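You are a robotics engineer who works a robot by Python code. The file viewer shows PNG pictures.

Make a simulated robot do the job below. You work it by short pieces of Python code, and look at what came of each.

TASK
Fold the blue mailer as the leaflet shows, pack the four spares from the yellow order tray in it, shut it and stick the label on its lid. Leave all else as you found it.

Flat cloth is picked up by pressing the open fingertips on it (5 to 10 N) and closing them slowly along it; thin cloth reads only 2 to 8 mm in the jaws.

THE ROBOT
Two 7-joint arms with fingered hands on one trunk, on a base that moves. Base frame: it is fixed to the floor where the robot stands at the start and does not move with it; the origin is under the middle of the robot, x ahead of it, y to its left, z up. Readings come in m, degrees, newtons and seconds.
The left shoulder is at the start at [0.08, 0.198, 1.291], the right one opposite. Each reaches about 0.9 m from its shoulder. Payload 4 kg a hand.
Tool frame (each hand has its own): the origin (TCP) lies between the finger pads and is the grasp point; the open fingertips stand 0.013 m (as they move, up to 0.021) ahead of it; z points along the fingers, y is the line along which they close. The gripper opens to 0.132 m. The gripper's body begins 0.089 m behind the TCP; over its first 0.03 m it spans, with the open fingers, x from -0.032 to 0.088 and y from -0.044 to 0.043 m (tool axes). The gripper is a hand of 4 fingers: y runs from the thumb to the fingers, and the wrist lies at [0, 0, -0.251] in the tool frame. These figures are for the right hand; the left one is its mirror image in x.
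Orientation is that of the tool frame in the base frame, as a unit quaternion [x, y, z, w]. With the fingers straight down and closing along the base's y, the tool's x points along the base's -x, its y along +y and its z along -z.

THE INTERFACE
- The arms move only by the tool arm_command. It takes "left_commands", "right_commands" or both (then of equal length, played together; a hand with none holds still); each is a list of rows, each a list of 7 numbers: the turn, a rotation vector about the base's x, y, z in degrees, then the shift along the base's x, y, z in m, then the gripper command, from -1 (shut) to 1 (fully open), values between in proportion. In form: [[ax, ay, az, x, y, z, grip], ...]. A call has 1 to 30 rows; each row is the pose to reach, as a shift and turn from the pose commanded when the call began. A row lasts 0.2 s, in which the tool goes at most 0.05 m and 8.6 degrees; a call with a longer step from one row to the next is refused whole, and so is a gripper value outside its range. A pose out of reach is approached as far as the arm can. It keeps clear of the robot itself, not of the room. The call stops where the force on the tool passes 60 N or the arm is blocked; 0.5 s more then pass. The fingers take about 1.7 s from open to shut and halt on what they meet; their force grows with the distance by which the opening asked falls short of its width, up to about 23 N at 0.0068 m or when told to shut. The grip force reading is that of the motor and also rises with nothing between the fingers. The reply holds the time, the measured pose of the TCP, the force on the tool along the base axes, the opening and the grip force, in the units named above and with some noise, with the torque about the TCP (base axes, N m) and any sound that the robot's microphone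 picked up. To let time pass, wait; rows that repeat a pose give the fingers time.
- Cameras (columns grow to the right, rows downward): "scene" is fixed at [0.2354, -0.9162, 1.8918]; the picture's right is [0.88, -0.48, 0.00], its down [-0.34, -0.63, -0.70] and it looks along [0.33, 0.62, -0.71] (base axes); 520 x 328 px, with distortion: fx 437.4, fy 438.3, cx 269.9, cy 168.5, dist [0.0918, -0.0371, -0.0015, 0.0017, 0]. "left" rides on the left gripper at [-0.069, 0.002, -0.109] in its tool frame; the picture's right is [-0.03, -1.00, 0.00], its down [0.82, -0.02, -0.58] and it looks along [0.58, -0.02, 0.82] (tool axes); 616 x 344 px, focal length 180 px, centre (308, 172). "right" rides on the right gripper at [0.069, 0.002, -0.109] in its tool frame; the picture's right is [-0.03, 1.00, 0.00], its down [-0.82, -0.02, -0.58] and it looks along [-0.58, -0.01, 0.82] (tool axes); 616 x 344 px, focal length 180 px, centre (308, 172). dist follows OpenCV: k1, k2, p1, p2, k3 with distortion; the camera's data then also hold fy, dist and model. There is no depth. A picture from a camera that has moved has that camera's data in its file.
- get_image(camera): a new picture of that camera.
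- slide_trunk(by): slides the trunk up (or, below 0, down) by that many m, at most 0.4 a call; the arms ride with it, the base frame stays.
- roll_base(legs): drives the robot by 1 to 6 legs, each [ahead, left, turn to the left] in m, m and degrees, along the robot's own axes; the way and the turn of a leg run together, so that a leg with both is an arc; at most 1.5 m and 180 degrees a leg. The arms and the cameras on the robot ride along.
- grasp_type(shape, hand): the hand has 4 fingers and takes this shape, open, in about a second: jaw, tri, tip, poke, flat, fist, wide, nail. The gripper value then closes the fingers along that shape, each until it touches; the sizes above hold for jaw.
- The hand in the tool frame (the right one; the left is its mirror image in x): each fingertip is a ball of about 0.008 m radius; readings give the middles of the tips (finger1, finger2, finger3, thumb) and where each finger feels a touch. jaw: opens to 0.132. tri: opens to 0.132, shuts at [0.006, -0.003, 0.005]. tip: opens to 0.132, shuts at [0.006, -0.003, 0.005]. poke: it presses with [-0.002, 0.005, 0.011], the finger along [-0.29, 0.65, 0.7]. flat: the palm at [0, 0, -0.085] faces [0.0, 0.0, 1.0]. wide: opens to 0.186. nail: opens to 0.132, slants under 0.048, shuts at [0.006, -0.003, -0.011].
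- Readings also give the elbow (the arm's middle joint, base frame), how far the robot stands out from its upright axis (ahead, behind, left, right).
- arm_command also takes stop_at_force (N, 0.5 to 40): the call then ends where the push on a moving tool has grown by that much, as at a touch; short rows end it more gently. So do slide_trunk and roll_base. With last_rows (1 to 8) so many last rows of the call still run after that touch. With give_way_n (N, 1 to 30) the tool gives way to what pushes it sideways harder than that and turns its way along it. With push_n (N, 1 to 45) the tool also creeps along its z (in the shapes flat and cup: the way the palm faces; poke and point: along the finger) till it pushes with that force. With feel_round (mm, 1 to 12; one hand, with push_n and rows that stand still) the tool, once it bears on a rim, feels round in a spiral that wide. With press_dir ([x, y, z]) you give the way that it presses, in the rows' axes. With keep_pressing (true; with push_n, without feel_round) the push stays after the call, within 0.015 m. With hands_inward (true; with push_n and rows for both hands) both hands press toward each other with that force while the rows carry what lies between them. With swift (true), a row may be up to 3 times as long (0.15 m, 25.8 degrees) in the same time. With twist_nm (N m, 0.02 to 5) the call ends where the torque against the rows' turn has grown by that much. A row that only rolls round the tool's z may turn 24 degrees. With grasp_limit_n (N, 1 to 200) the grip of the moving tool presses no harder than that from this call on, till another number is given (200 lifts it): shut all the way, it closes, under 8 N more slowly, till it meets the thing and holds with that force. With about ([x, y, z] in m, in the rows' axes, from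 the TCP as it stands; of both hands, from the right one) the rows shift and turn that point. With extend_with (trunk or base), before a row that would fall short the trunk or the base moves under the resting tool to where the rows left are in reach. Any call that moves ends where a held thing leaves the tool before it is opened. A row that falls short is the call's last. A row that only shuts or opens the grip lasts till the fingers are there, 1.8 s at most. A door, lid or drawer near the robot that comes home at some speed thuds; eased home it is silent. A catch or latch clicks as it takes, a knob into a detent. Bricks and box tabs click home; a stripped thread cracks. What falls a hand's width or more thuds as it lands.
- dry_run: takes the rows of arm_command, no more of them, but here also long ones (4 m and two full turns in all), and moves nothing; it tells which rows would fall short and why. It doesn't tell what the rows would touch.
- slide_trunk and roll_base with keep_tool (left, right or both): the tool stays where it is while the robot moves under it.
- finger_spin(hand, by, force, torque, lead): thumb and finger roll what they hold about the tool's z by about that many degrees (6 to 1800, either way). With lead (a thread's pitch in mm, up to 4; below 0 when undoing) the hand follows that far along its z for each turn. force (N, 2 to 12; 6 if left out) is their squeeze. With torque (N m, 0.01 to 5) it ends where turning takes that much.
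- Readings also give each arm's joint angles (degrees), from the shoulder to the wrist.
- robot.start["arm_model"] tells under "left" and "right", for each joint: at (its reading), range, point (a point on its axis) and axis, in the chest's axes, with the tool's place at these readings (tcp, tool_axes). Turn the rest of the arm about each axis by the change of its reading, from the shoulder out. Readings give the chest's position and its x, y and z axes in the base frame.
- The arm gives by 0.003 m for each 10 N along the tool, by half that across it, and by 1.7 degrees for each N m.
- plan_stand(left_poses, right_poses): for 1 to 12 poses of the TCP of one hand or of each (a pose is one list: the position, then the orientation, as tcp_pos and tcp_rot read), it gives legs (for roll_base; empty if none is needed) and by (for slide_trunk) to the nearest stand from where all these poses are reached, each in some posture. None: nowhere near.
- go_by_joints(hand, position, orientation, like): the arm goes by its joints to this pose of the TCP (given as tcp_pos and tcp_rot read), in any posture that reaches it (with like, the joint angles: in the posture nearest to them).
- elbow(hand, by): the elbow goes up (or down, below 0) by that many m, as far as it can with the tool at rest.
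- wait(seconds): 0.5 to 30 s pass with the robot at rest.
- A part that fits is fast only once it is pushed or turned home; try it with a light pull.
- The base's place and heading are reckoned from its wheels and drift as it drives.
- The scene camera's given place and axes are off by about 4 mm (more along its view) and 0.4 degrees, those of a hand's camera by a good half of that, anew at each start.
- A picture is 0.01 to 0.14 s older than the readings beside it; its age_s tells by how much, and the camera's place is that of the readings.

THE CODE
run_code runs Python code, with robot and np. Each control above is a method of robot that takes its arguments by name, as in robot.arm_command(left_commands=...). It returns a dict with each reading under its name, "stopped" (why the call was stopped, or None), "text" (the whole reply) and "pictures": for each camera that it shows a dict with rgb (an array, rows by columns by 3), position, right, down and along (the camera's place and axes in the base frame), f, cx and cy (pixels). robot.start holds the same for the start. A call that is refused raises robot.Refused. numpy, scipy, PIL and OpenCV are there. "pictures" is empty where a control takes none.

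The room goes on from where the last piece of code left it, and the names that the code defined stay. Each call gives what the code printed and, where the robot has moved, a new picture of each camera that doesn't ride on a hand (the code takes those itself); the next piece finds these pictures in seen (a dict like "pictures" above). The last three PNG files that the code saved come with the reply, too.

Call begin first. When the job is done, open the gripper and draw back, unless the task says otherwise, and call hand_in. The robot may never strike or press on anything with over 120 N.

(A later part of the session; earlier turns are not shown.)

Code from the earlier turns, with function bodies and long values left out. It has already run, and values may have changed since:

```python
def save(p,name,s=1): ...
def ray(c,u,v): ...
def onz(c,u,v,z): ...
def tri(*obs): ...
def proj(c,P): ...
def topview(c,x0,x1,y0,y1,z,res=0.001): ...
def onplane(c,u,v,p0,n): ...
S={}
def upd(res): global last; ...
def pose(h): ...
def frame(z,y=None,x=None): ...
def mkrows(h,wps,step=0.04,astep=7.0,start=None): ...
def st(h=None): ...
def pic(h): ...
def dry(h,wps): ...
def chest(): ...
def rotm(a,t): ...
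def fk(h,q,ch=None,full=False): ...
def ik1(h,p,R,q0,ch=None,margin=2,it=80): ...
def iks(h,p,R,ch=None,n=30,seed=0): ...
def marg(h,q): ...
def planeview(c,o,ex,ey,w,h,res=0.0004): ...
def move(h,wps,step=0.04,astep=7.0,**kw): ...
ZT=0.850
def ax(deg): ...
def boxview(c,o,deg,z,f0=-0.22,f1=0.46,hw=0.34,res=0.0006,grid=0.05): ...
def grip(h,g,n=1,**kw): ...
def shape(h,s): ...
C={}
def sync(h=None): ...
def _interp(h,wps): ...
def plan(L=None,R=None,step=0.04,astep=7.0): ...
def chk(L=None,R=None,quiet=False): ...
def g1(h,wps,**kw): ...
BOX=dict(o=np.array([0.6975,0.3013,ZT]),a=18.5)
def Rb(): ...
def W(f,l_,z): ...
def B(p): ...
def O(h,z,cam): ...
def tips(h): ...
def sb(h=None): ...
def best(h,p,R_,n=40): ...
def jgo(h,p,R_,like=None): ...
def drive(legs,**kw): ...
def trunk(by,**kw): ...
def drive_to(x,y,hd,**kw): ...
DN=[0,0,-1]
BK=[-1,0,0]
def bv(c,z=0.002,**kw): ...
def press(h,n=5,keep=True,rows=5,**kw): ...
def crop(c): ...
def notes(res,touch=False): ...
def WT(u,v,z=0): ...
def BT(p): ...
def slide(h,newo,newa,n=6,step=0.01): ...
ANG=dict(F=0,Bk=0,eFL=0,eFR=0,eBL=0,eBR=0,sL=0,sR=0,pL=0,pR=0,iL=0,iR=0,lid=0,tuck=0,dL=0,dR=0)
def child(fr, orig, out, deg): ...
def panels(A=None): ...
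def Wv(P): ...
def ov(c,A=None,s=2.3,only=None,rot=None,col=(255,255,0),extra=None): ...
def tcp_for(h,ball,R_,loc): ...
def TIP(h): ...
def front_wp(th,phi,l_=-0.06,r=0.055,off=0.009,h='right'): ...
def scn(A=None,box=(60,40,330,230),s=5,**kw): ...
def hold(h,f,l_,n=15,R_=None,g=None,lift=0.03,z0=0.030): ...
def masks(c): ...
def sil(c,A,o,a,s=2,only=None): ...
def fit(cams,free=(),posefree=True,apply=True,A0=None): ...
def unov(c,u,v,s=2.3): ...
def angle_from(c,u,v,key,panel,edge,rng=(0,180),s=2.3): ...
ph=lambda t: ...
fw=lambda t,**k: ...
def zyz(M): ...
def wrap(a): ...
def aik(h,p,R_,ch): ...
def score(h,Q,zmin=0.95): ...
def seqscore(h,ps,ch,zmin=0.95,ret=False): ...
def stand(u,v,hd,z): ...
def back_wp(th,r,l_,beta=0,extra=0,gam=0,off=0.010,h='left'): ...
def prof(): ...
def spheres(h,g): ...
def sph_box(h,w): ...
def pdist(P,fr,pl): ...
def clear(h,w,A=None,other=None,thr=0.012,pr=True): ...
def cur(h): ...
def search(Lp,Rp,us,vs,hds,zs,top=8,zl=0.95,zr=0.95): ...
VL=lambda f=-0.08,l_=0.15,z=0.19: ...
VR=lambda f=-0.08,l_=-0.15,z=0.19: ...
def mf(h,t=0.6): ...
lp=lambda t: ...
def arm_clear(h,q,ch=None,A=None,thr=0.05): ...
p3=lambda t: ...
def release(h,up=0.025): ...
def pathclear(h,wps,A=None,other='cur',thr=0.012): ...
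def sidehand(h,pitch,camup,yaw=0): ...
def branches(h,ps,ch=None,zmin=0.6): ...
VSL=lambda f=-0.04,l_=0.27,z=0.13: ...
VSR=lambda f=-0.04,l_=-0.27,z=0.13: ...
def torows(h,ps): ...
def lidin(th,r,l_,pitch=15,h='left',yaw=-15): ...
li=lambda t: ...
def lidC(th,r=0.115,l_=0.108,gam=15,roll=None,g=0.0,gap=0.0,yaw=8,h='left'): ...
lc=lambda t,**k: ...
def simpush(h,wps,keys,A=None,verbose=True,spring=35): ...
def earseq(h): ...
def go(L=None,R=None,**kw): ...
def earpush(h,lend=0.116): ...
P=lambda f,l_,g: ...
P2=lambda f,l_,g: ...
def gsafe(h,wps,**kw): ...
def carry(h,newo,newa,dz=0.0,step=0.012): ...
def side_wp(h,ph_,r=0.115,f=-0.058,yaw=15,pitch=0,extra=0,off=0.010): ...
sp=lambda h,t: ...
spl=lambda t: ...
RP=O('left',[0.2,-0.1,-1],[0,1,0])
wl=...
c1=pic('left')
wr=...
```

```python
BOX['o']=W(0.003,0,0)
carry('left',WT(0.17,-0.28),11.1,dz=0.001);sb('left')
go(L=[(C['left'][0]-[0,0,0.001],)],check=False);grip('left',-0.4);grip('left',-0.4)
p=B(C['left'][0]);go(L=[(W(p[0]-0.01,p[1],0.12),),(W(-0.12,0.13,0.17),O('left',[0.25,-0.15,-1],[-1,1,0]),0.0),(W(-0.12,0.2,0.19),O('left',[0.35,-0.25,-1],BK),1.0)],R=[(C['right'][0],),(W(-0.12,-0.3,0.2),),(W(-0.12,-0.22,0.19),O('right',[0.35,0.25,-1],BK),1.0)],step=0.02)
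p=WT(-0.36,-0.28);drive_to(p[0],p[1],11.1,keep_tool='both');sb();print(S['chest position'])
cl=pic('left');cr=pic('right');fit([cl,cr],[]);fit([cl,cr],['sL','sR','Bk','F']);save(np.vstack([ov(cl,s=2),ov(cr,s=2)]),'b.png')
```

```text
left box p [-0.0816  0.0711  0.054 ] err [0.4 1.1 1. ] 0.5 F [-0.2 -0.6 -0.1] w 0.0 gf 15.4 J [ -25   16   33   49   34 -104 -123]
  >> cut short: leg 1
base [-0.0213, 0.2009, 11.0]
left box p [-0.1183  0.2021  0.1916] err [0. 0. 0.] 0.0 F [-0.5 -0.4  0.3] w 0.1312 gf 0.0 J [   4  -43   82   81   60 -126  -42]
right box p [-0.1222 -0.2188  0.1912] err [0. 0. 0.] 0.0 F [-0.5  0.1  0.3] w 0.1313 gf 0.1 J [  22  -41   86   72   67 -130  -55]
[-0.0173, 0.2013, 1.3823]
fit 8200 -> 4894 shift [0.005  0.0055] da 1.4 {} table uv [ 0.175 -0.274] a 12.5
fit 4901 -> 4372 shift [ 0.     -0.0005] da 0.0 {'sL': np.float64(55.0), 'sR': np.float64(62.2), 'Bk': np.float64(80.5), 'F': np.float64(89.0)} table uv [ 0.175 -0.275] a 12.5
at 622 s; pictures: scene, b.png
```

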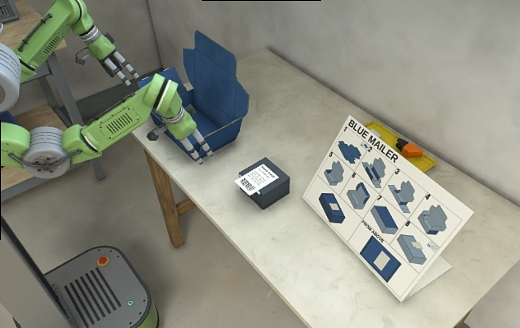

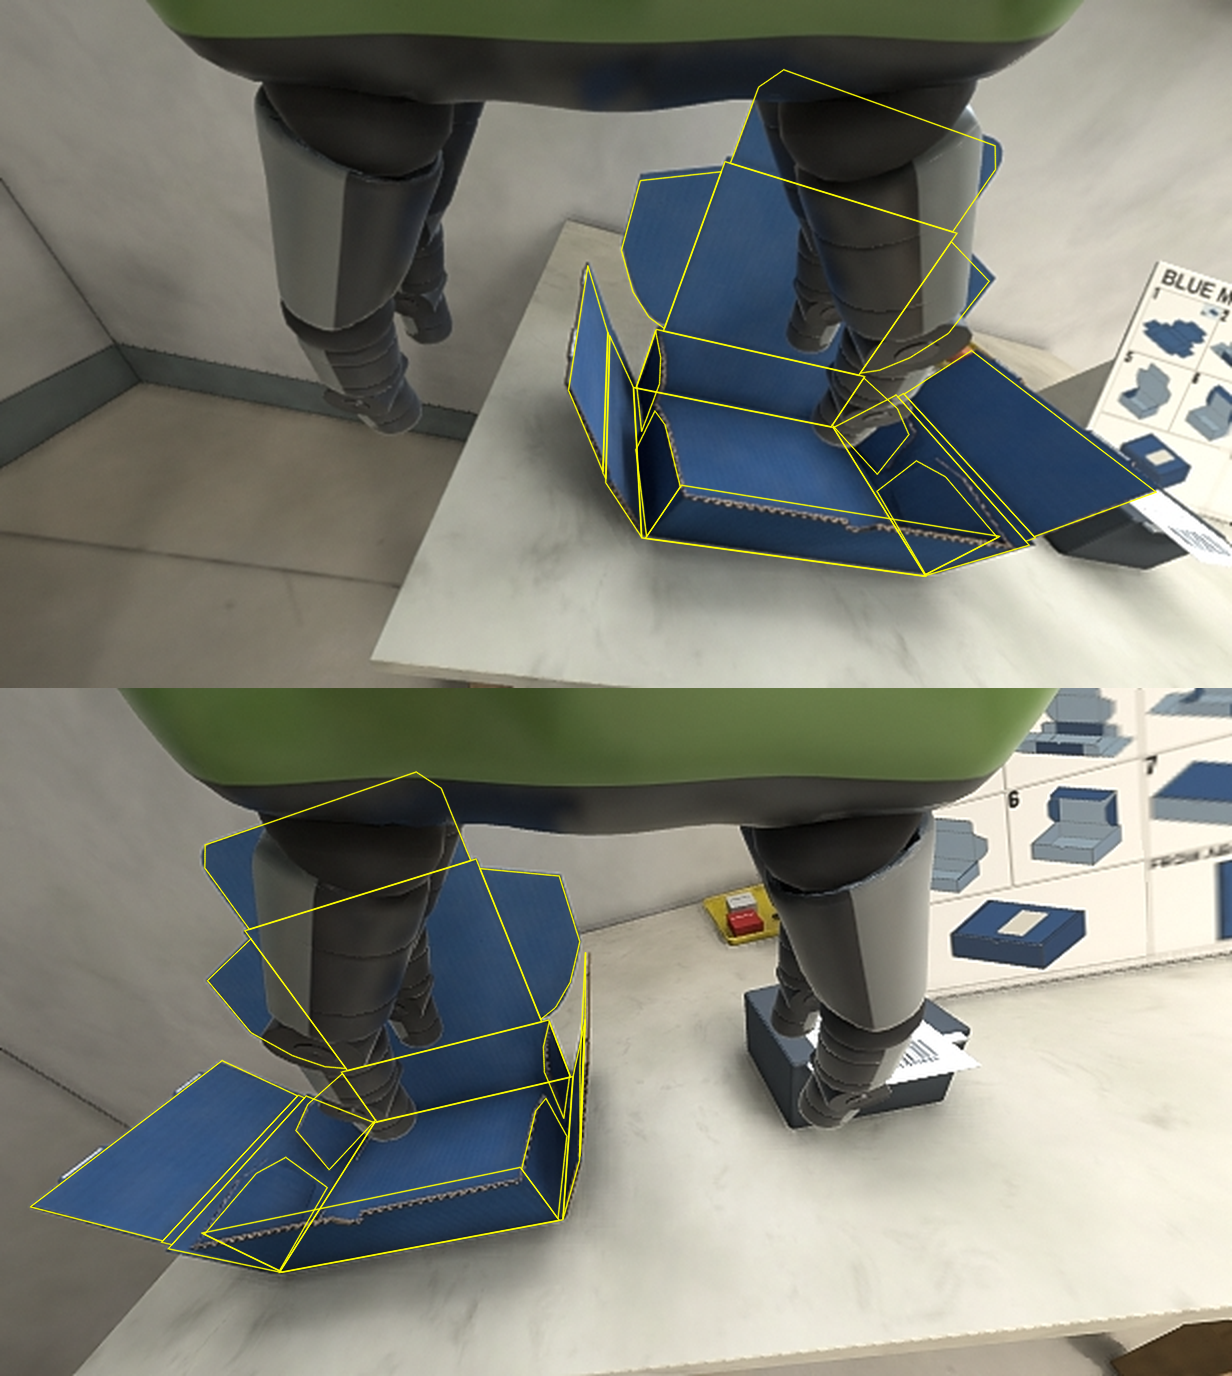

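```python
ANG.update(F=81.5,Bk=80.5)
wl=[(W(-0.06,0.1,0.2),O('left',[0.3,-0.1,-1],BK),0.0),(W(-0.01,0.04,0.13),O('left',[0.05,0,-1],BK),0.0),(W(0.0,0.04,0.1),O('left',DN,BK),0.0)]
wr=[(W(-0.05,-0.24,0.2),O('right',[0.3,0.1,-1],BK),0.5),(W(-0.02,-0.28,0.17),O('right',[0.2,0.05,-1],BK),-0.1)]
print(pathclear('left',wl,thr=0.02),pathclear('right',wr,thr=0.02))
go(L=wl,R=wr,step=0.02)
p=WT(-0.365,-0.275);drive_to(p[0],p[1],11.5,keep_tool='both');trunk(0.035,keep_tool='both');sb();print(S['chest position'])
cl=pic('left');cr=pic('right');fit([cl,cr],[]);save(np.vstack([ov(cl,s=2),ov(cr,s=2)]),'b.png')
def h2g(hf): return float(np.interp(hf,[0.005,0.019,0.040,0.074],[-1,-0.6,0,1]))
def roll_path(h,f=-0.002,tilt=0.0):
    s=1 if h=='left' else -1;R_=O(h,[tilt,0,-1],BK);P=lambda L,z,g:(W(f,s*L,z),R_,g)
    ph1=[P(0.19,0.127,-0.1),P(0.15,0.12,-0.1),P(0.125,0.109,-0.1),P(0.113,0.095,-0.1)]
    ph2=[]
    for ps in (110,130,150,165):
        t=np.radians(ps);r_=0.05;Li=0.1245-r_*np.sin(t)+0.009*np.cos(t);z=0.079+r_*np.cos(t)+0.009*np.sin(t);Lo=np.interp(ps,[110,140,180],[0.148,0.141,0.139])
        ph2.append(P((Li+Lo)/2,z+0.005,h2g((Lo-Li)/2)))
    return P(0.28,0.13,-0.1),ph1,ph2,P(0.1265,0.035,-1.0)
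def need_psi(h,w,k,wall=90):
    Pp,r_,kk=sph_box(h,w)
    for ps in range(185,-1,-2):
        A={'s'+k:wall,'p'+k:ps*0.5,'i'+k:ps*0.5};fr,pl=panels(A)['i'+k]
        if (pdist(Pp,fr,pl)-r_).min()<0: return ps,clear(h,w,A,None,0.006)
    return None
s0,ph1,ph2,fin=roll_path('right')
for w in ph1+ph2: print(B(w[0]).round(3),round(w[2],2),need_psi('right',w,'R'))
HL=(W(0.0,0.04,0.018),O('left',DN,BK),0.0)
print(clear('right',ph2[0],None,HL).get('other'),clear('left',HL,thr=0.03),clear('right',s0,thr=0.03));branches('right',[s0,ph1[0],ph2[0],fin])
```

```text
{} {}
base [0.0351, 0.1725, 10.9]
left box p [-0.0008  0.0397  0.0984] err [0. 0. 0.] 0.0 F [ 0.1 -0.2  0.6] w 0.0658 gf 0.0 J [ -19    1   64   32   41 -120  -29]
right box p [-0.0188 -0.2798  0.1696] err [0. 0. 0.] 0.0 F [-0.   0.4  0.4] w 0.0588 gf 0.1 J [  13  -19   78   52   50 -125  -59]
[0.0425, 0.1723, 1.4072]
fit 9312 -> 9040 shift [-0.001  0.001] da -0.3 {} table uv [ 0.174 -0.274] a 12.2
[-0.002 -0.19   0.127] -0.1 (1, {'iR': (-3, 'fing')})
[-0.002 -0.15   0.12 ] -0.1 (39, {'iR': (-2, 'fing')})
[-0.002 -0.125  0.109] -0.1 (71, {'iR': (-3, 'fing')})
[-0.002 -0.113  0.095] -0.1 (91, {'iR': (-2, 'fing')})
[-0.002 -0.111  0.075] -0.09 (111, {'iR': (-3, 'fing')})
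[-0.002 -0.112  0.059] -0.24 (131, {'eFR': (4, 'fing'), 'eBR': (4, 'fing'), 'sR': (3, 'fing'), 'iR': (-2, 'fing')})
[-0.002 -0.116  0.045] -0.45 (149, {'eFR': (1, 'fing'), 'eBR': (1, 'fing'), 'sR': (0, 'fing'), 'iR': (-3, 'fing')})
[-0.002 -0.121  0.038] -0.62 (165, {'eFR': (0, 'fing'), 'eBR': (0, 'fing'), 'sR': (0, 'fing'), 'iR': (-2, 'fing')})
(28, 'fing', 'fing') {'floor': (2, 'fing'), 'eFL': (23, 'fing'), 'eBL': (21, 'fing'), 'table': (5, 'fing')} {'iR': (27, 'fing')}
   right 1 [([9, -2, 64, 41, 132, 131, 32], 30), ([-2, -3, 60, 48, 130, 134, 41], 29), ([-11, 7, 34, 62, 132, 131, 53], 31), ([-10, 12, 20, 68, 137, 124, 55], 27)]
   right -1 [([9, -2, 64, 41, 47, -131, -53], 30), ([-2, -3, 60, 48, 50, -134, -40], 29), ([-11, 0, 55, 43, 41, -121, -38], 40), ([-10, 5, 38, 53, 40, -118, -42], 46)]
at 629 s; pictures: scene, b.png
```

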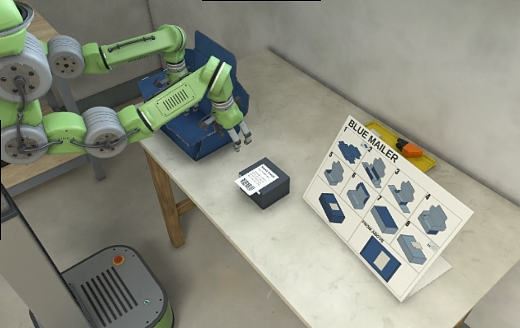

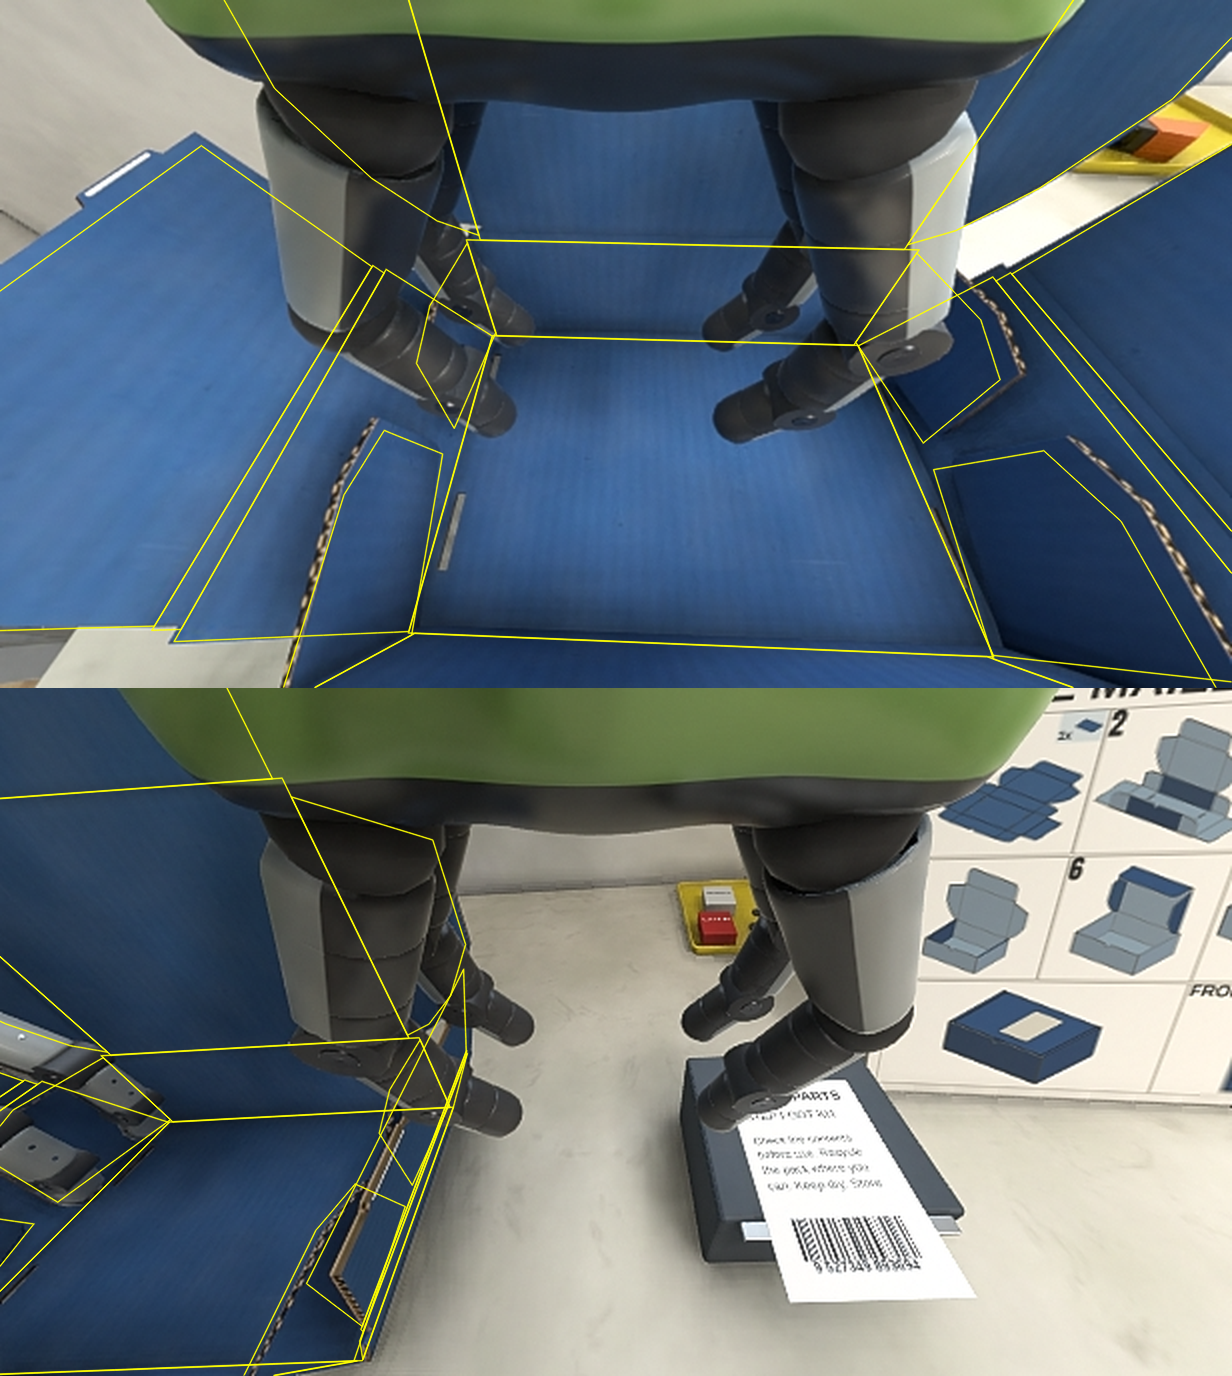

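```python
go(L=[(W(0.0,0.04,0.03),)],step=0.025);go(L=[(W(0.0,0.04,0.006),)],step=0.003,stop_at_force=3,check=False);press('left',25,rows=6)
def setfront(h,l_,th=93):
    fw=lambda t:front_wp(t,50,l_=l_,r=0.06,off=0.010,h=h)
    return fw(62),fw(th)
f0,f1=setfront('right',-0.075)
wr=[(W(-0.12,-0.26,0.17),O('right',[0.4,0.05,-1],BK),-1.0),(W(-0.14,-0.12,0.12),O('right',[0.7,0,-1],BK),-1.0),f0]
print(pathclear('right',wr+[f1],thr=0.02));branches('right',wr)
if chk(R=wr+[f1]):
    go(R=wr,step=0.018);grip('right',-1,grasp_limit_n=200);go(R=[f1],step=0.004);print(mf('right'))
    go(R=[f0],step=0.01);go(R=wr[1::-1],step=0.018)
    ANG['F']=88
    s0,ph1,ph2,fin=roll_path('right')
    go(R=[(W(-0.04,-0.29,0.16),O('right',[0.15,0,-1],BK),-0.1),s0],step=0.02);grip('right',-0.1);sb()
    save(np.vstack([ov(pic('left'),s=2),ov(pic('right'),s=2)]),'b.png')
```

```text
>> stopped in row 7 (left hand): the force on the tool changed by as much as was asked; the commanded pose now lies on the row's line, as far along as the tool got
{'F': ((-10, 'fing'), 1.0), 'table': ((18, 'fing'), 0.9), 'eFR': ((17, 'fing'), 1.0)}
   right 1 [([16, -22, 32, 119, 137, 138, 25], 26), ([-24, -38, 26, 123, 140, 93, 84], 24), ([-37, -34, 19, 109, 134, 73, 111], 29)]
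   right -1 [([16, -32, 46, 109, 57, -131, -56], 33), ([-24, -38, 26, 123, 15, -93, -41], 24), ([-37, -34, 19, 109, -5, -73, -28], 31)]
DRY 6 ['every row is in reach']
  >> stopped in row 5 (right hand): the arm was blocked (arm near the robot's body); the commanded pose is now the measured one
Traceback (most recent call last):
  File "code100", line 10, in <module>
    go(R=wr,step=0.018);grip('right',-1,grasp_limit_n=200);go(R=[f1],step=0.004);print(mf('right'))
    ~~^^^^^^^^^^^^^^^^^
  File "code72", line 5, in go
    if (res['stopped'] and not ('stop_at_force' in kw and 'changed by as much' in res['stopped'])) or 'out of reach' in res['text']: raise RuntimeError('unexpected stop')
                                                                                                                                     ^^^^^^^^^^^^^^^^^^^^^^^^^^^^^^^^^^^^^
RuntimeError: unexpected stop
at 636 s; pictures: scene
```

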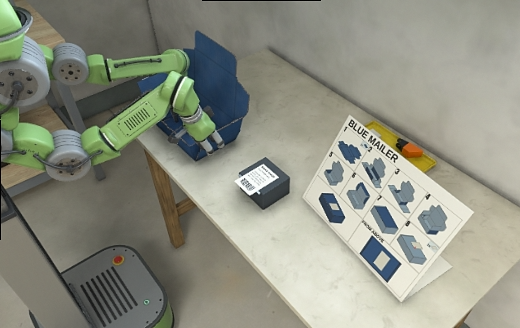

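```python
sb('right')
Rf=O('right',[0.18,0.15,-1],BK)
fw=lambda f,l_=-0.08,z=0.058:(tcp_for('right',[f,l_,z],Rf,TIP('right')),Rf,-1.0)
f0,f1=fw(-0.112),fw(-0.091)
wr=[(W(-0.085,-0.26,0.17),Rf,-1.0),(W(-0.125,-0.17,0.13),Rf,-1.0),fw(-0.112,-0.08,0.10),f0]
print(pathclear('right',wr+[f1],thr=0.02));branches('right',wr)
go(R=wr,step=0.012);sb('right');grip('right',-1,grasp_limit_n=200);go(R=[f1],step=0.004);print(mf('right'))
go(R=[f0],step=0.01);go(R=wr[2::-1],step=0.015)
ANG['F']=88
s0,ph1,ph2,fin=roll_path('right')
go(R=[(W(-0.04,-0.29,0.16),O('right',[0.15,0,-1],BK),-0.1),s0],step=0.02);grip('right',-0.1);sb()
save(np.vstack([ov(pic('left'),s=2),ov(pic('right'),s=2)]),'b.png')
```

```text
right box p [-0.0885 -0.2669  0.1718] err [0. 0. 0.] 0.0 F [-0.3 -0.  -0.1] w 0.0124 gf 6.4 J [  15  -41   77   81   51 -124  -60]
{'iR': ((4, 'fing'), 0.29), 'F': ((-11, 'fing'), 1.0), 'eFR': ((4, 'fing'), 1.0)}
   right 1 [([16, -28, 72, 74, 136, 143, 22], 21), ([1, -32, 54, 96, 137, 138, 39], 25), ([-16, -21, 33, 106, 136, 134, 58], 28), ([-16, -17, 22, 107, 142, 124, 64], 21)]
   right -1 [([16, -28, 72, 74, 68, -143, -45], 21), ([1, -36, 60, 92, 59, -135, -38], 29), ([-16, -30, 49, 95, 51, -128, -27], 36), ([-16, -23, 32, 100, 47, -121, -31], 42)]
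  >> stopped in row 7 (right hand): the arm was blocked (arm near the robot's body); the commanded pose is now the measured one
Traceback (most recent call last):
  File "code101", line 8, in <module>
    go(R=wr,step=0.012);sb('right');grip('right',-1,grasp_limit_n=200);go(R=[f1],step=0.004);print(mf('right'))
    ~~^^^^^^^^^^^^^^^^^
  File "code72", line 5, in go
    if (res['stopped'] and not ('stop_at_force' in kw and 'changed by as much' in res['stopped'])) or 'out of reach' in res['text']: raise RuntimeError('unexpected stop')
                                                                                                                                     ^^^^^^^^^^^^^^^^^^^^^^^^^^^^^^^^^^^^^
RuntimeError: unexpected stop
at 638 s; pictures: scene
```

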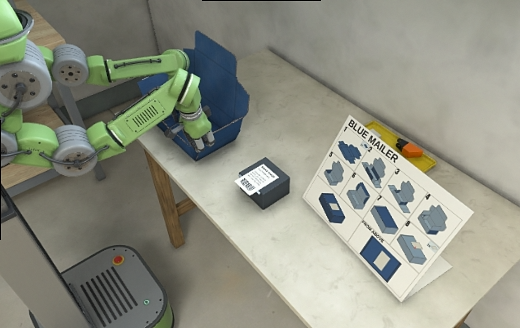

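```python
sb('right')
Rf=O('right',[0.0,0.12,-1],BK)
f0,f1=fw(-0.112),fw(-0.091)
p=B(pose('right')[0])
wr=[(W(p[0]-0.005,p[1]-0.005,p[2]-0.005),Rf,-1.0),(W(-0.125,-0.2,0.125),Rf,-1.0),(W(-0.128,-0.14,0.10),Rf,-1.0),fw(-0.112,-0.08,0.085),f0]
print(pathclear('right',wr,thr=0.02));branches('right',wr)
go(R=wr,step=0.012);sb('right');grip('right',-1,grasp_limit_n=200);go(R=[f1],step=0.004);print(mf('right'))
go(R=[f0],step=0.01);go(R=wr[3:0:-1],step=0.015)
ANG['F']=88
s0,ph1,ph2,fin=roll_path('right')
go(R=[(W(-0.11,-0.28,0.135),O('right',DN,BK),-0.1),s0],step=0.02);grip('right',-0.1);sb()
save(np.vstack([ov(pic('left'),s=2),ov(pic('right'),s=2)]),'b.png')
```

```text
right box p [-0.0978 -0.2281  0.156 ] err [0. 0. 0.] 0.0 F [-0.4  0.3  0.5] w 0.0 gf 9.9 J [  11  -40   82   71   59 -132  -50]
{'iR': ((7, 'fing'), 0.17), 'F': ((6, 'fing'), 0.96), 'eFR': ((13, 'fing'), 1.0)}
   right 1 [([10, -29, 81, 61, 126, 149, 21], 14), ([5, -35, 77, 68, 131, 143, 30], 18), ([-5, -34, 70, 72, 135, 137, 44], 24), ([-15, -30, 64, 73, 136, 135, 56], 27), ([-15, -22, 48, 82, 136, 135, 56], 27)]
   right -1 [([10, -29, 81, 61, 68, -149, -37], 14), ([5, -35, 77, 68, 64, -143, -37], 18), ([-5, -34, 70, 72, 59, -137, -32], 24), ([-15, -30, 64, 73, 57, -135, -24], 28), ([-15, -29, 61, 72, 53, -128, -29], 33)]
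right box p [-0.1283 -0.0805  0.0609] err [ 1.7  0.1 -2.1] 0.2 F [-0.4  0.1 -0.7] w 0.0 gf 10.1 J [ -15  -36   75   60   48 -120  -34]
[-1.4  0.8 -0.1]
left box p [0.0022 0.0385 0.0175] err [ 1.3 -0.2  0.7] 0.3 F [-5.1  2.  25.3] w 0.0663 gf 0.0 J [ -18    5   55   26   32 -104  -37]
right box p [ 0.0017 -0.2798  0.1293] err [ 3.7  0.2 -0.7] 0.1 F [-0.  -0.5 -0.3] w 0.058 gf 0.0 J [   9   -1   67   38   48 -131  -53]
at 653 s; pictures: scene, b.png
```

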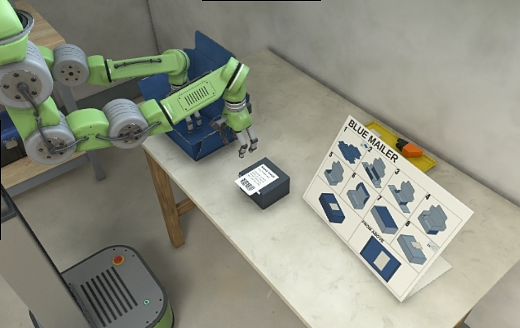

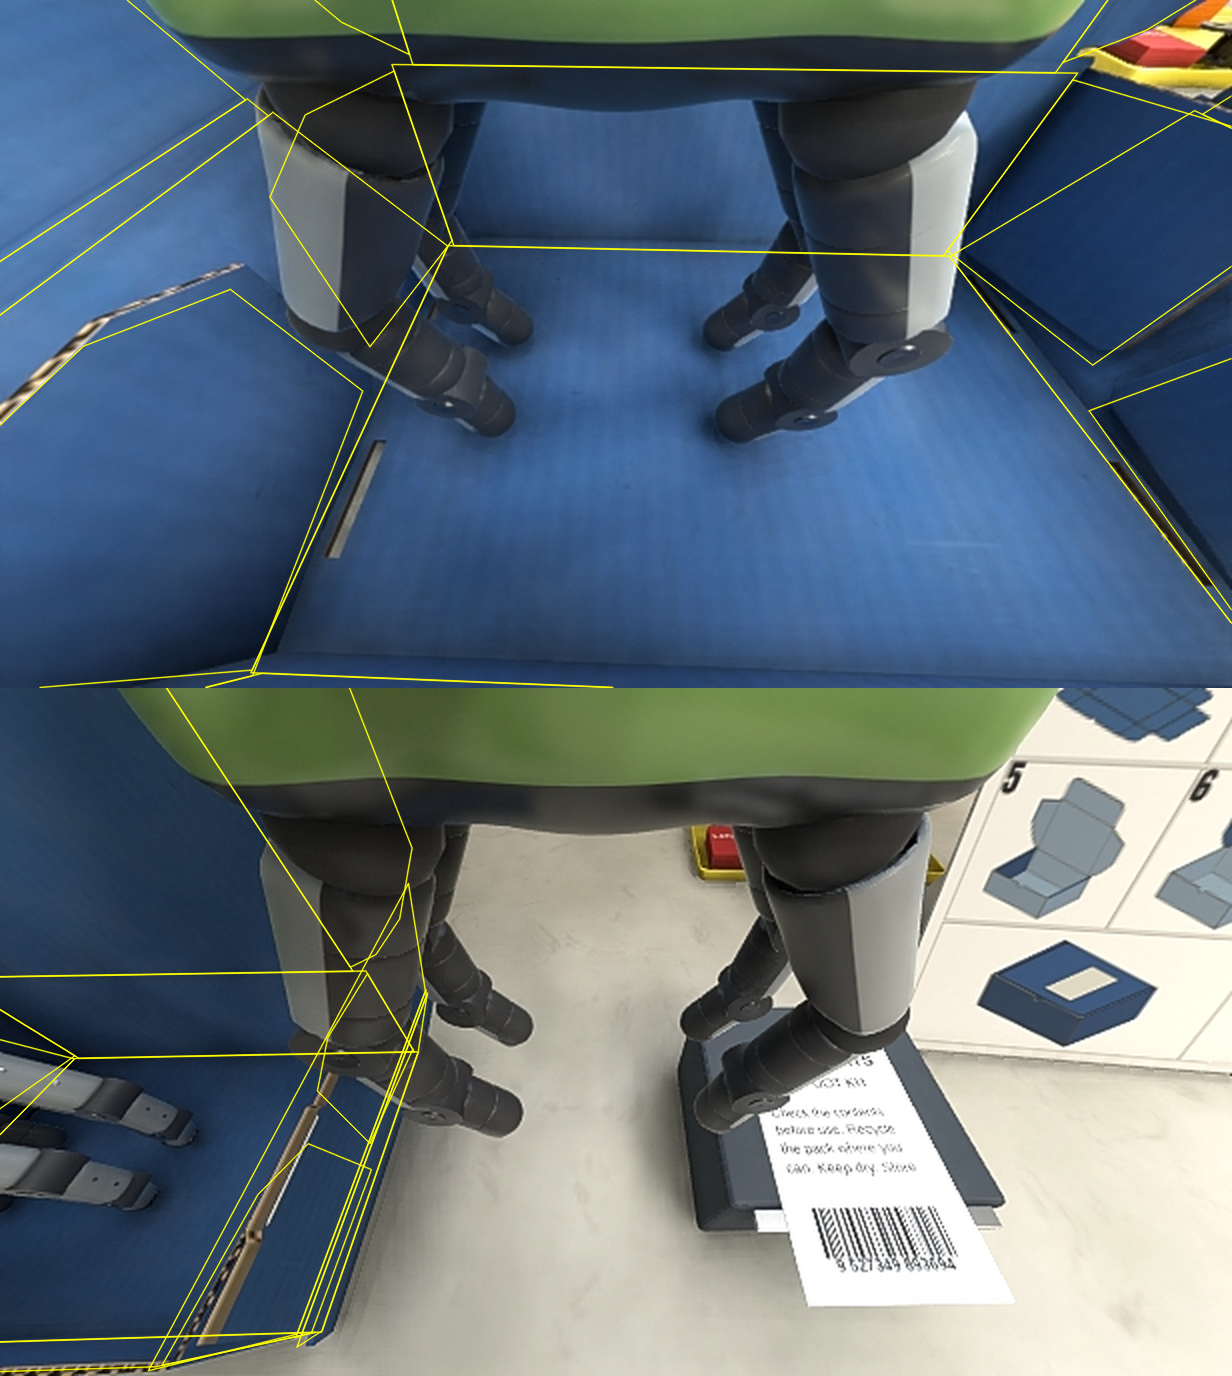

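```python
cl=pic('left')
def px2b(c,u,v,z=0.003,s=2.3): return B(onz(c,*unov(c,u,v,s),ZT+z))
q=[px2b(cl,u,v,s=2) for u,v in ((380,441),(333,557),(1114,464),(1210,584))];print(np.array(q))
dl=np.mean([x[1] for x in q]);BOX['o']=W(0.001,dl,0);print(dl)
s0,ph1,ph2,fin=roll_path('right');ims=[]
def shot(h,A=None,s=1.4): return ov(pic(h),A,s=s,only=[])
go(R=[ph1[0]],step=0.008);print(mf('right'));ims.append(shot('right'))
go(R=ph1[1:3],step=0.005);print(mf('right'));ims.append(shot('right'))
go(R=ph1[3:],step=0.004);print(mf('right'));ims.append(shot('right'));ims.append(shot('left'));sb();notes(last,True)
def grid(ims,n=2):
    ims=list(ims)
    while len(ims)%n: ims.append(ims[-1]*0)
    return np.vstack([np.hstack(ims[i:i+n]) for i in range(0,len(ims),n)])
save(grid(ims),'a.png')
```

```text
[[-0.0232  0.1206  0.003 ]
 [-0.058   0.12    0.003 ]
 [-0.0236 -0.1289  0.003 ]
 [-0.0571 -0.1297  0.003 ]]
-0.004536708464955706
[-0.2 -0.3  0.4]
[ 0.4 -0.5  2.3]
[-0.3 -0.9  2. ]
left box p [0.0013 0.0433 0.0176] err [ 1.4 -0.   0.8] 0.4 F [-4.2  3.3 25.2] w 0.0664 gf 0.1 J [ -18    5   55   26   32 -104  -37]
right box p [-0.0001 -0.1143  0.094 ] err [ 1.9 -1.3 -1. ] 0.0 F [ 0.4 -0.2  1.9] w 0.0585 gf 0.0 J [ -10   -2   65   35   43 -123  -38]
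  >> left_touch: [[-0.0213, 0.0417, 0.014], -, [0.0161, -0.0418, 0.0136], -]
  >> right_touch: [[0.0177, 0.0394, 0.0149], [-0.019, 0.0395, 0.0144], -, -]
at 662 s; pictures: scene, a.png
```

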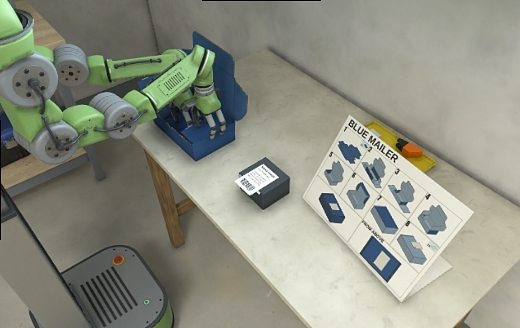

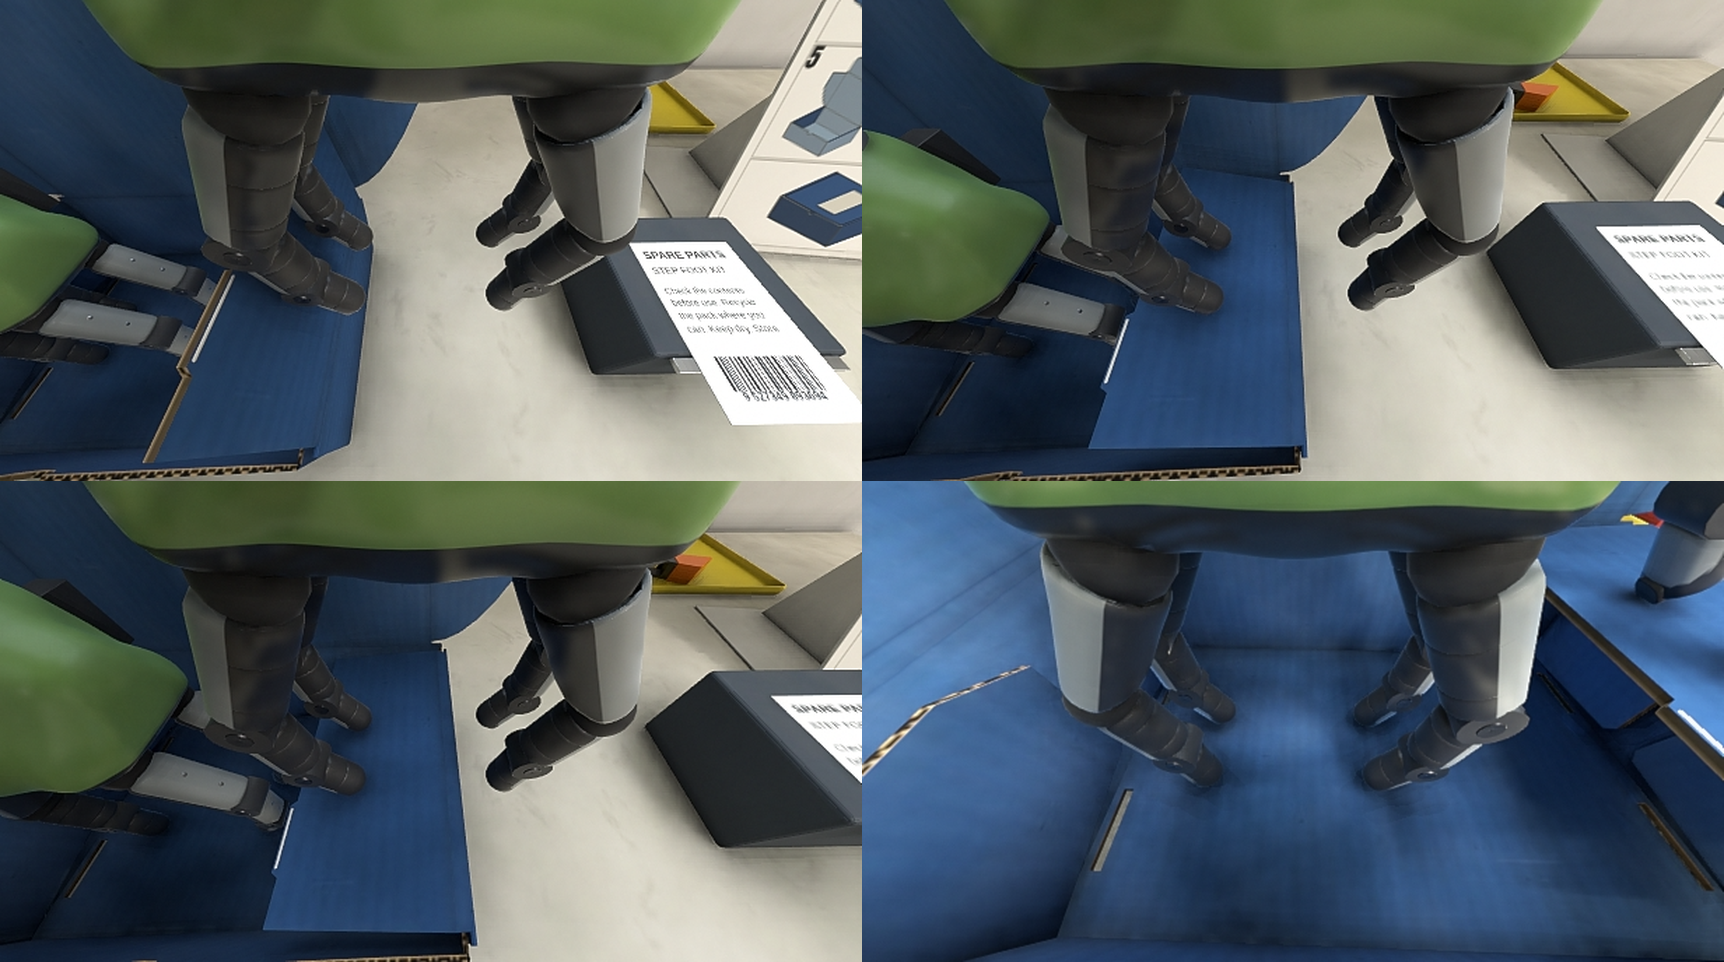

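```python
ims=[]
for w in ph2:
    gsafe('right',[w],step=0.003);print(mf('right',0.5),S['right_grip_width'],S['right_gripper_force'],S['right_fingertips'][0][1],S['right_fingertips'][3][1]);notes(last,True);ims.append(shot('right'))
    if np.linalg.norm(S['right_force'])>12: break
ims.append(shot('left'));sb();save(grid(ims),'a.png')
```

```text
[-0.1  0.2  2. ] 0.0581 0.1 0.0381 -0.0369
  >> left_touch: [[-0.0197, 0.0419, 0.0146], -, [0.0168, -0.0416, 0.0141], -]
  >> right_touch: [[0.0177, 0.0379, 0.0151], -, -, -]
[-0.2  0.7  2.6] 0.05 0.0 0.0331 -0.033
  >> left_touch: [[-0.0215, 0.0429, 0.0147], -, [0.0158, -0.0428, 0.015], -]
  >> right_touch: [[0.0182, 0.0299, 0.0124], [-0.019, 0.032, 0.0126], -, -]
[-0.2  0.7  1.6] 0.0369 0.1 0.027 -0.0258
  >> left_touch: [[-0.0208, 0.0415, 0.0135], -, [0.0164, -0.0417, 0.0138], -]
  >> right_touch: [[0.0182, 0.0212, 0.0086], [-0.0172, 0.0205, 0.0088], -, -]
[0.2 1.4 1.8] 0.026 3.1 0.0189 -0.0174
  >> left_touch: [[-0.021, 0.0413, 0.0138], -, [0.0162, -0.0416, 0.0133], -]
  >> right_touch: [[0.0178, 0.0132, 0.0062], [-0.0173, 0.0129, 0.0058], [-0.0176, -0.0109, 0.0036], [0.0192, -0.0106, 0.0039]]
left box p [0.0014 0.043  0.0174] err [ 1.5 -0.2  0.6] 0.3 F [-4.   1.3 24.5] w 0.0663 gf 0.0 J [ -18    5   55   26   33 -104  -37]
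right box p [ 0.0013 -0.1214  0.0367] err [ 3.3 -0.1 -1.3] 0.0 F [-0.8  0.3  2.5] w 0.026 gf 3.1 J [ -10    0   56   35   37 -112  -45]
at 670 s; pictures: scene, a.png
```

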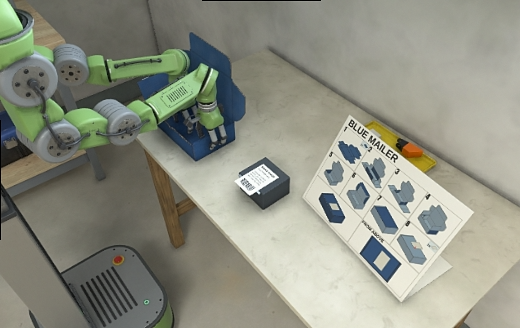

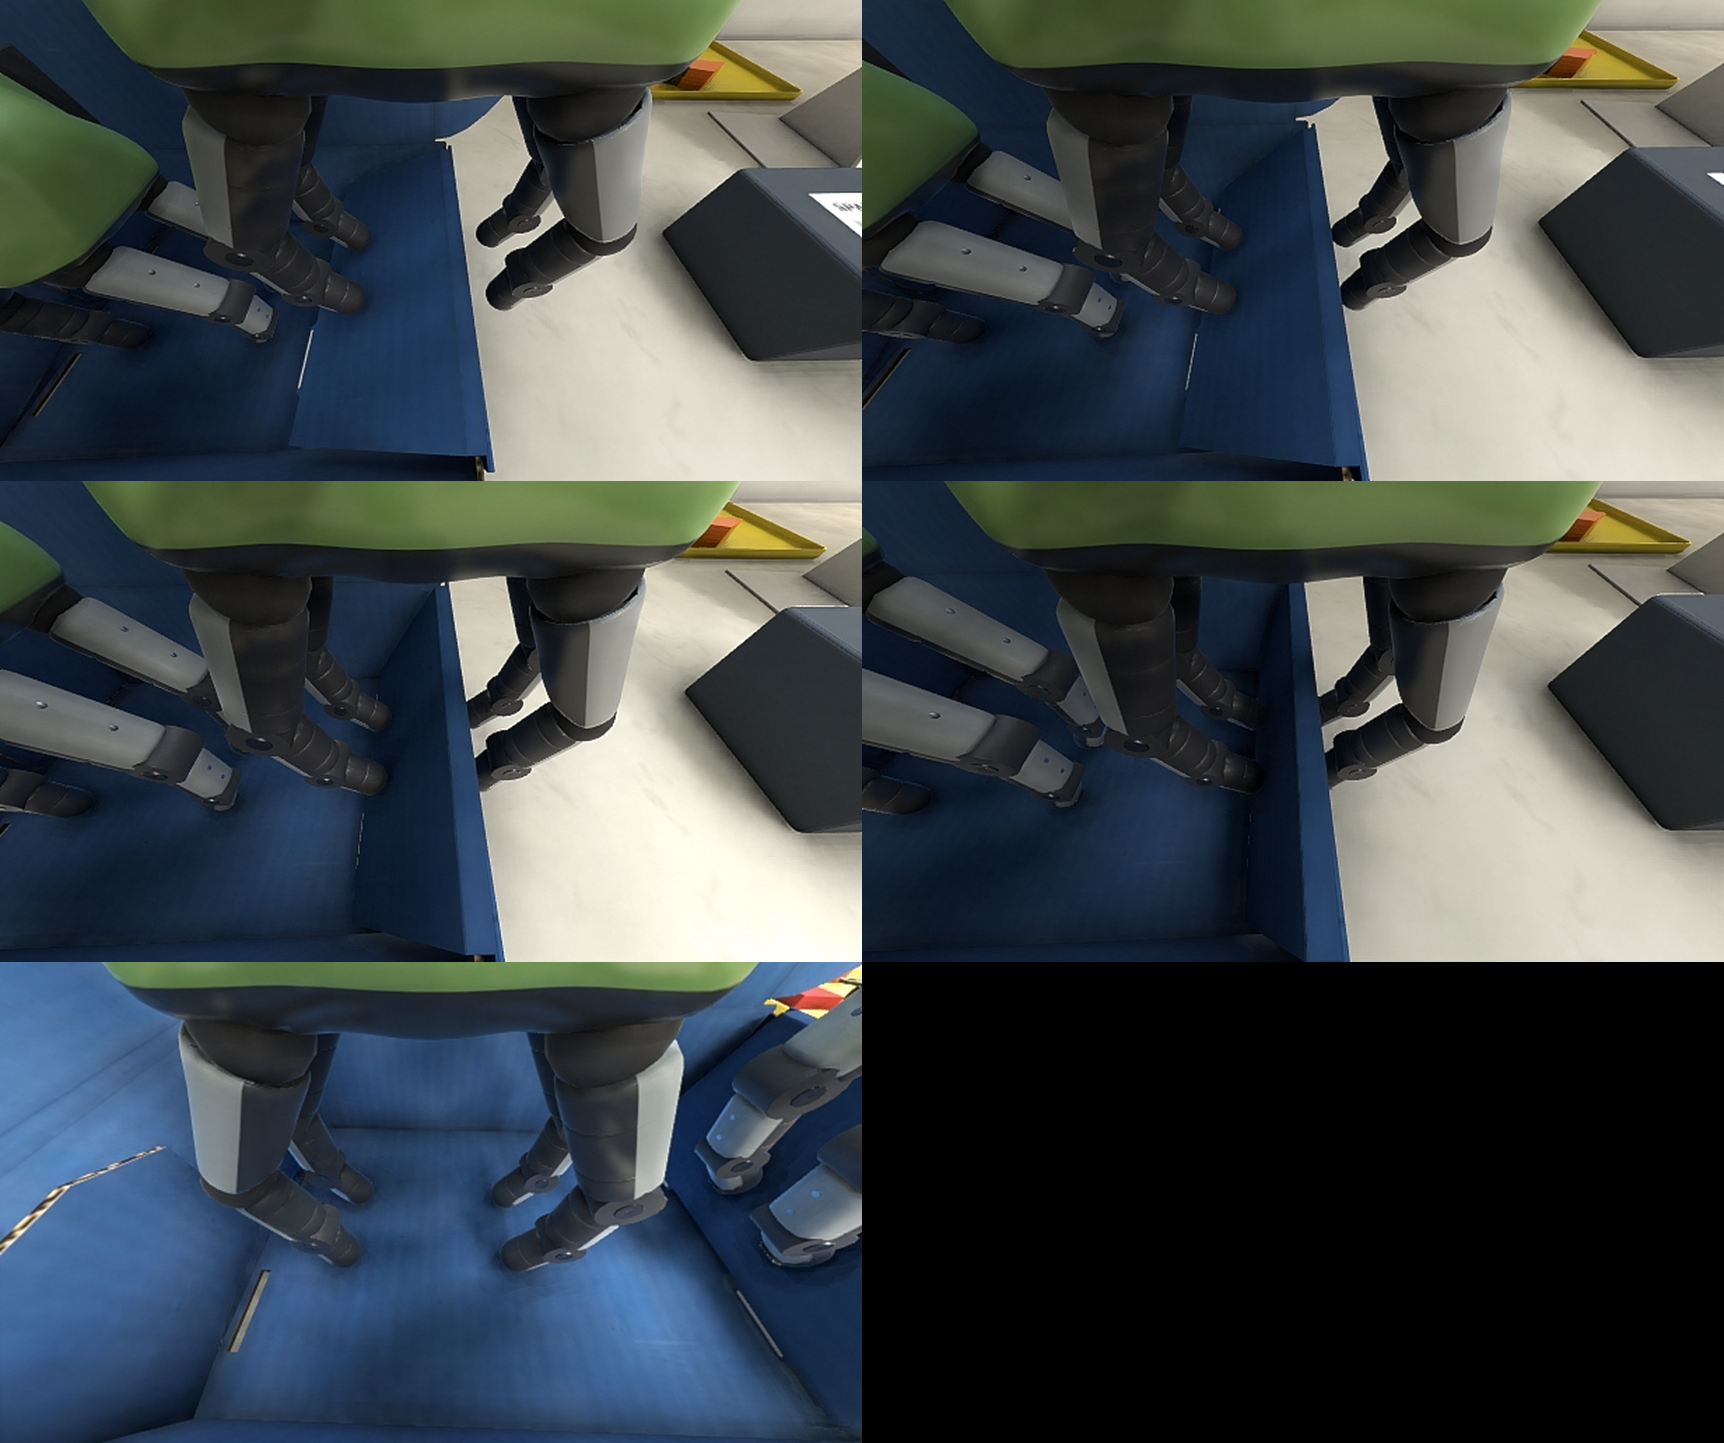

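```python
R_=ph2[-1][1]
for L,g in ((0.1235,-0.72),(0.1255,-0.82),(0.1265,-1.0)):
    gsafe('right',[(W(-0.002,-L,0.034),R_,g)]*3,step=0.003);print(mf('right',0.7),S['right_grip_width'],S['right_gripper_force']);notes(last,True)
save(grid([shot('right',s=1.6),shot('left',s=1.6)],1),'a.png')
```

```text
[-0.5 -4.2  4.6] 0.0185 1.8
  >> left_touch: [[-0.0212, 0.0421, 0.0142], -, [0.0163, -0.0423, 0.0136], -]
  >> right_touch: [-, -, [-0.018, -0.0066, 0.0043], [0.019, -0.0056, 0.0029]]
  >> heard: click, click
  >> heard: click, click
[ 0.1 -2.8  0.2] 0.0161 14.5
  >> left_touch: [[-0.0198, 0.0418, 0.0141], -, [0.0163, -0.0412, 0.0138], -]
  >> right_touch: [[0.0175, 0.0038, 0.002], [-0.0185, 0.0038, 0.0019], [-0.0184, -0.0066, 0.0031], [0.018, -0.0057, 0.0031]]
[-2.2 -0.8  0.2] 0.0157 22.9
  >> left_touch: [[-0.0202, 0.0412, 0.0138], -, [0.0163, -0.0417, 0.0138], -]
  >> right_touch: [[0.0177, 0.0038, 0.0022], [-0.0184, 0.0038, 0.0022], [-0.0183, -0.0056, 0.0037], [0.0177, -0.0062, 0.0033]]
at 676 s; pictures: scene, a.png
```

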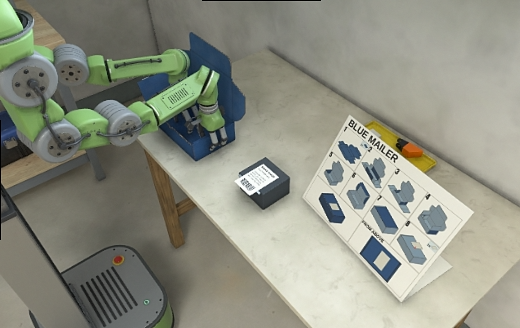

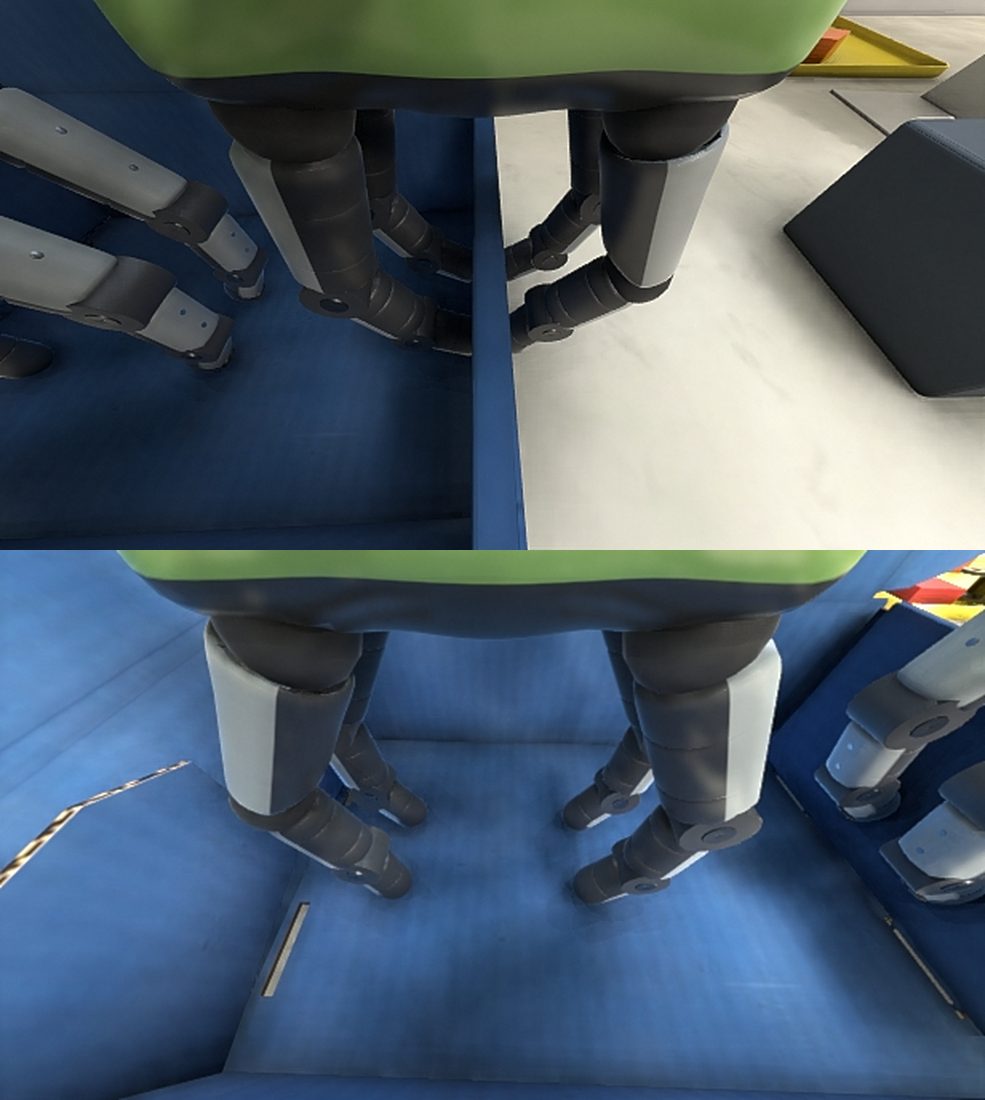

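```python
grip('right',-0.3);grip('right',-0.3)
go(R=[(W(0,-0.1265,0.125),)],step=0.02);ANG.update(sR=90,pR=90,iR=90,eFR=90,eBR=90)
a1=ov(pic('right'),s=2)
release('left',0.03)
sL0,ph1,ph2,fin=roll_path('left')
wl=[(W(0,0.04,0.12),),(W(-0.02,0.1,0.185),O('left',[0.15,0,-1],BK),-0.1),(W(-0.02,0.29,0.185),O('left',[0.15,0,-1],BK),-0.1),(W(-0.002,0.29,0.135),sL0[1],-0.1)]
print(pathclear('left',wl,thr=0.02));go(L=wl,step=0.018)
go(R=[(W(0,-0.04,0.11),O('right',DN,BK),0.0)],step=0.02);grip('right',0.0)
go(R=[(W(0.0,-0.04,0.03),)],step=0.025);go(R=[(W(0.0,-0.04,0.006),)],step=0.003,stop_at_force=3,check=False);press('right',25,rows=6);sb()
cr=pic('right');cl=pic('left');save(a1,'a.png');save(np.vstack([ov(cr,s=2),ov(cl,s=2)]),'b.png')
```

```text
{'other': ((37, 'fing', 'fing'), 0.17), 'iL': ((19, 'fing'), 1.0)}
  >> stopped in row 7 (right hand): the force on the tool changed by as much as was asked; the commanded pose now lies on the row's line, as far along as the tool got
left box p [-0.0052  0.289   0.1351] err [-3.2 -1.   0.1] 0.5 F [-0.4 -0.1  0.7] w 0.0597 gf 0.0 J [  12   -7   78   31   46 -128  -55]
right box p [ 0.0024 -0.0395  0.0177] err [0. 0. 0.] 0.0 F [-9.1 -2.  26.2] w 0.066 gf 0.1 J [ -19    7   51   30   33 -105  -39]
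at 695 s; pictures: scene, a.png, b.png
```

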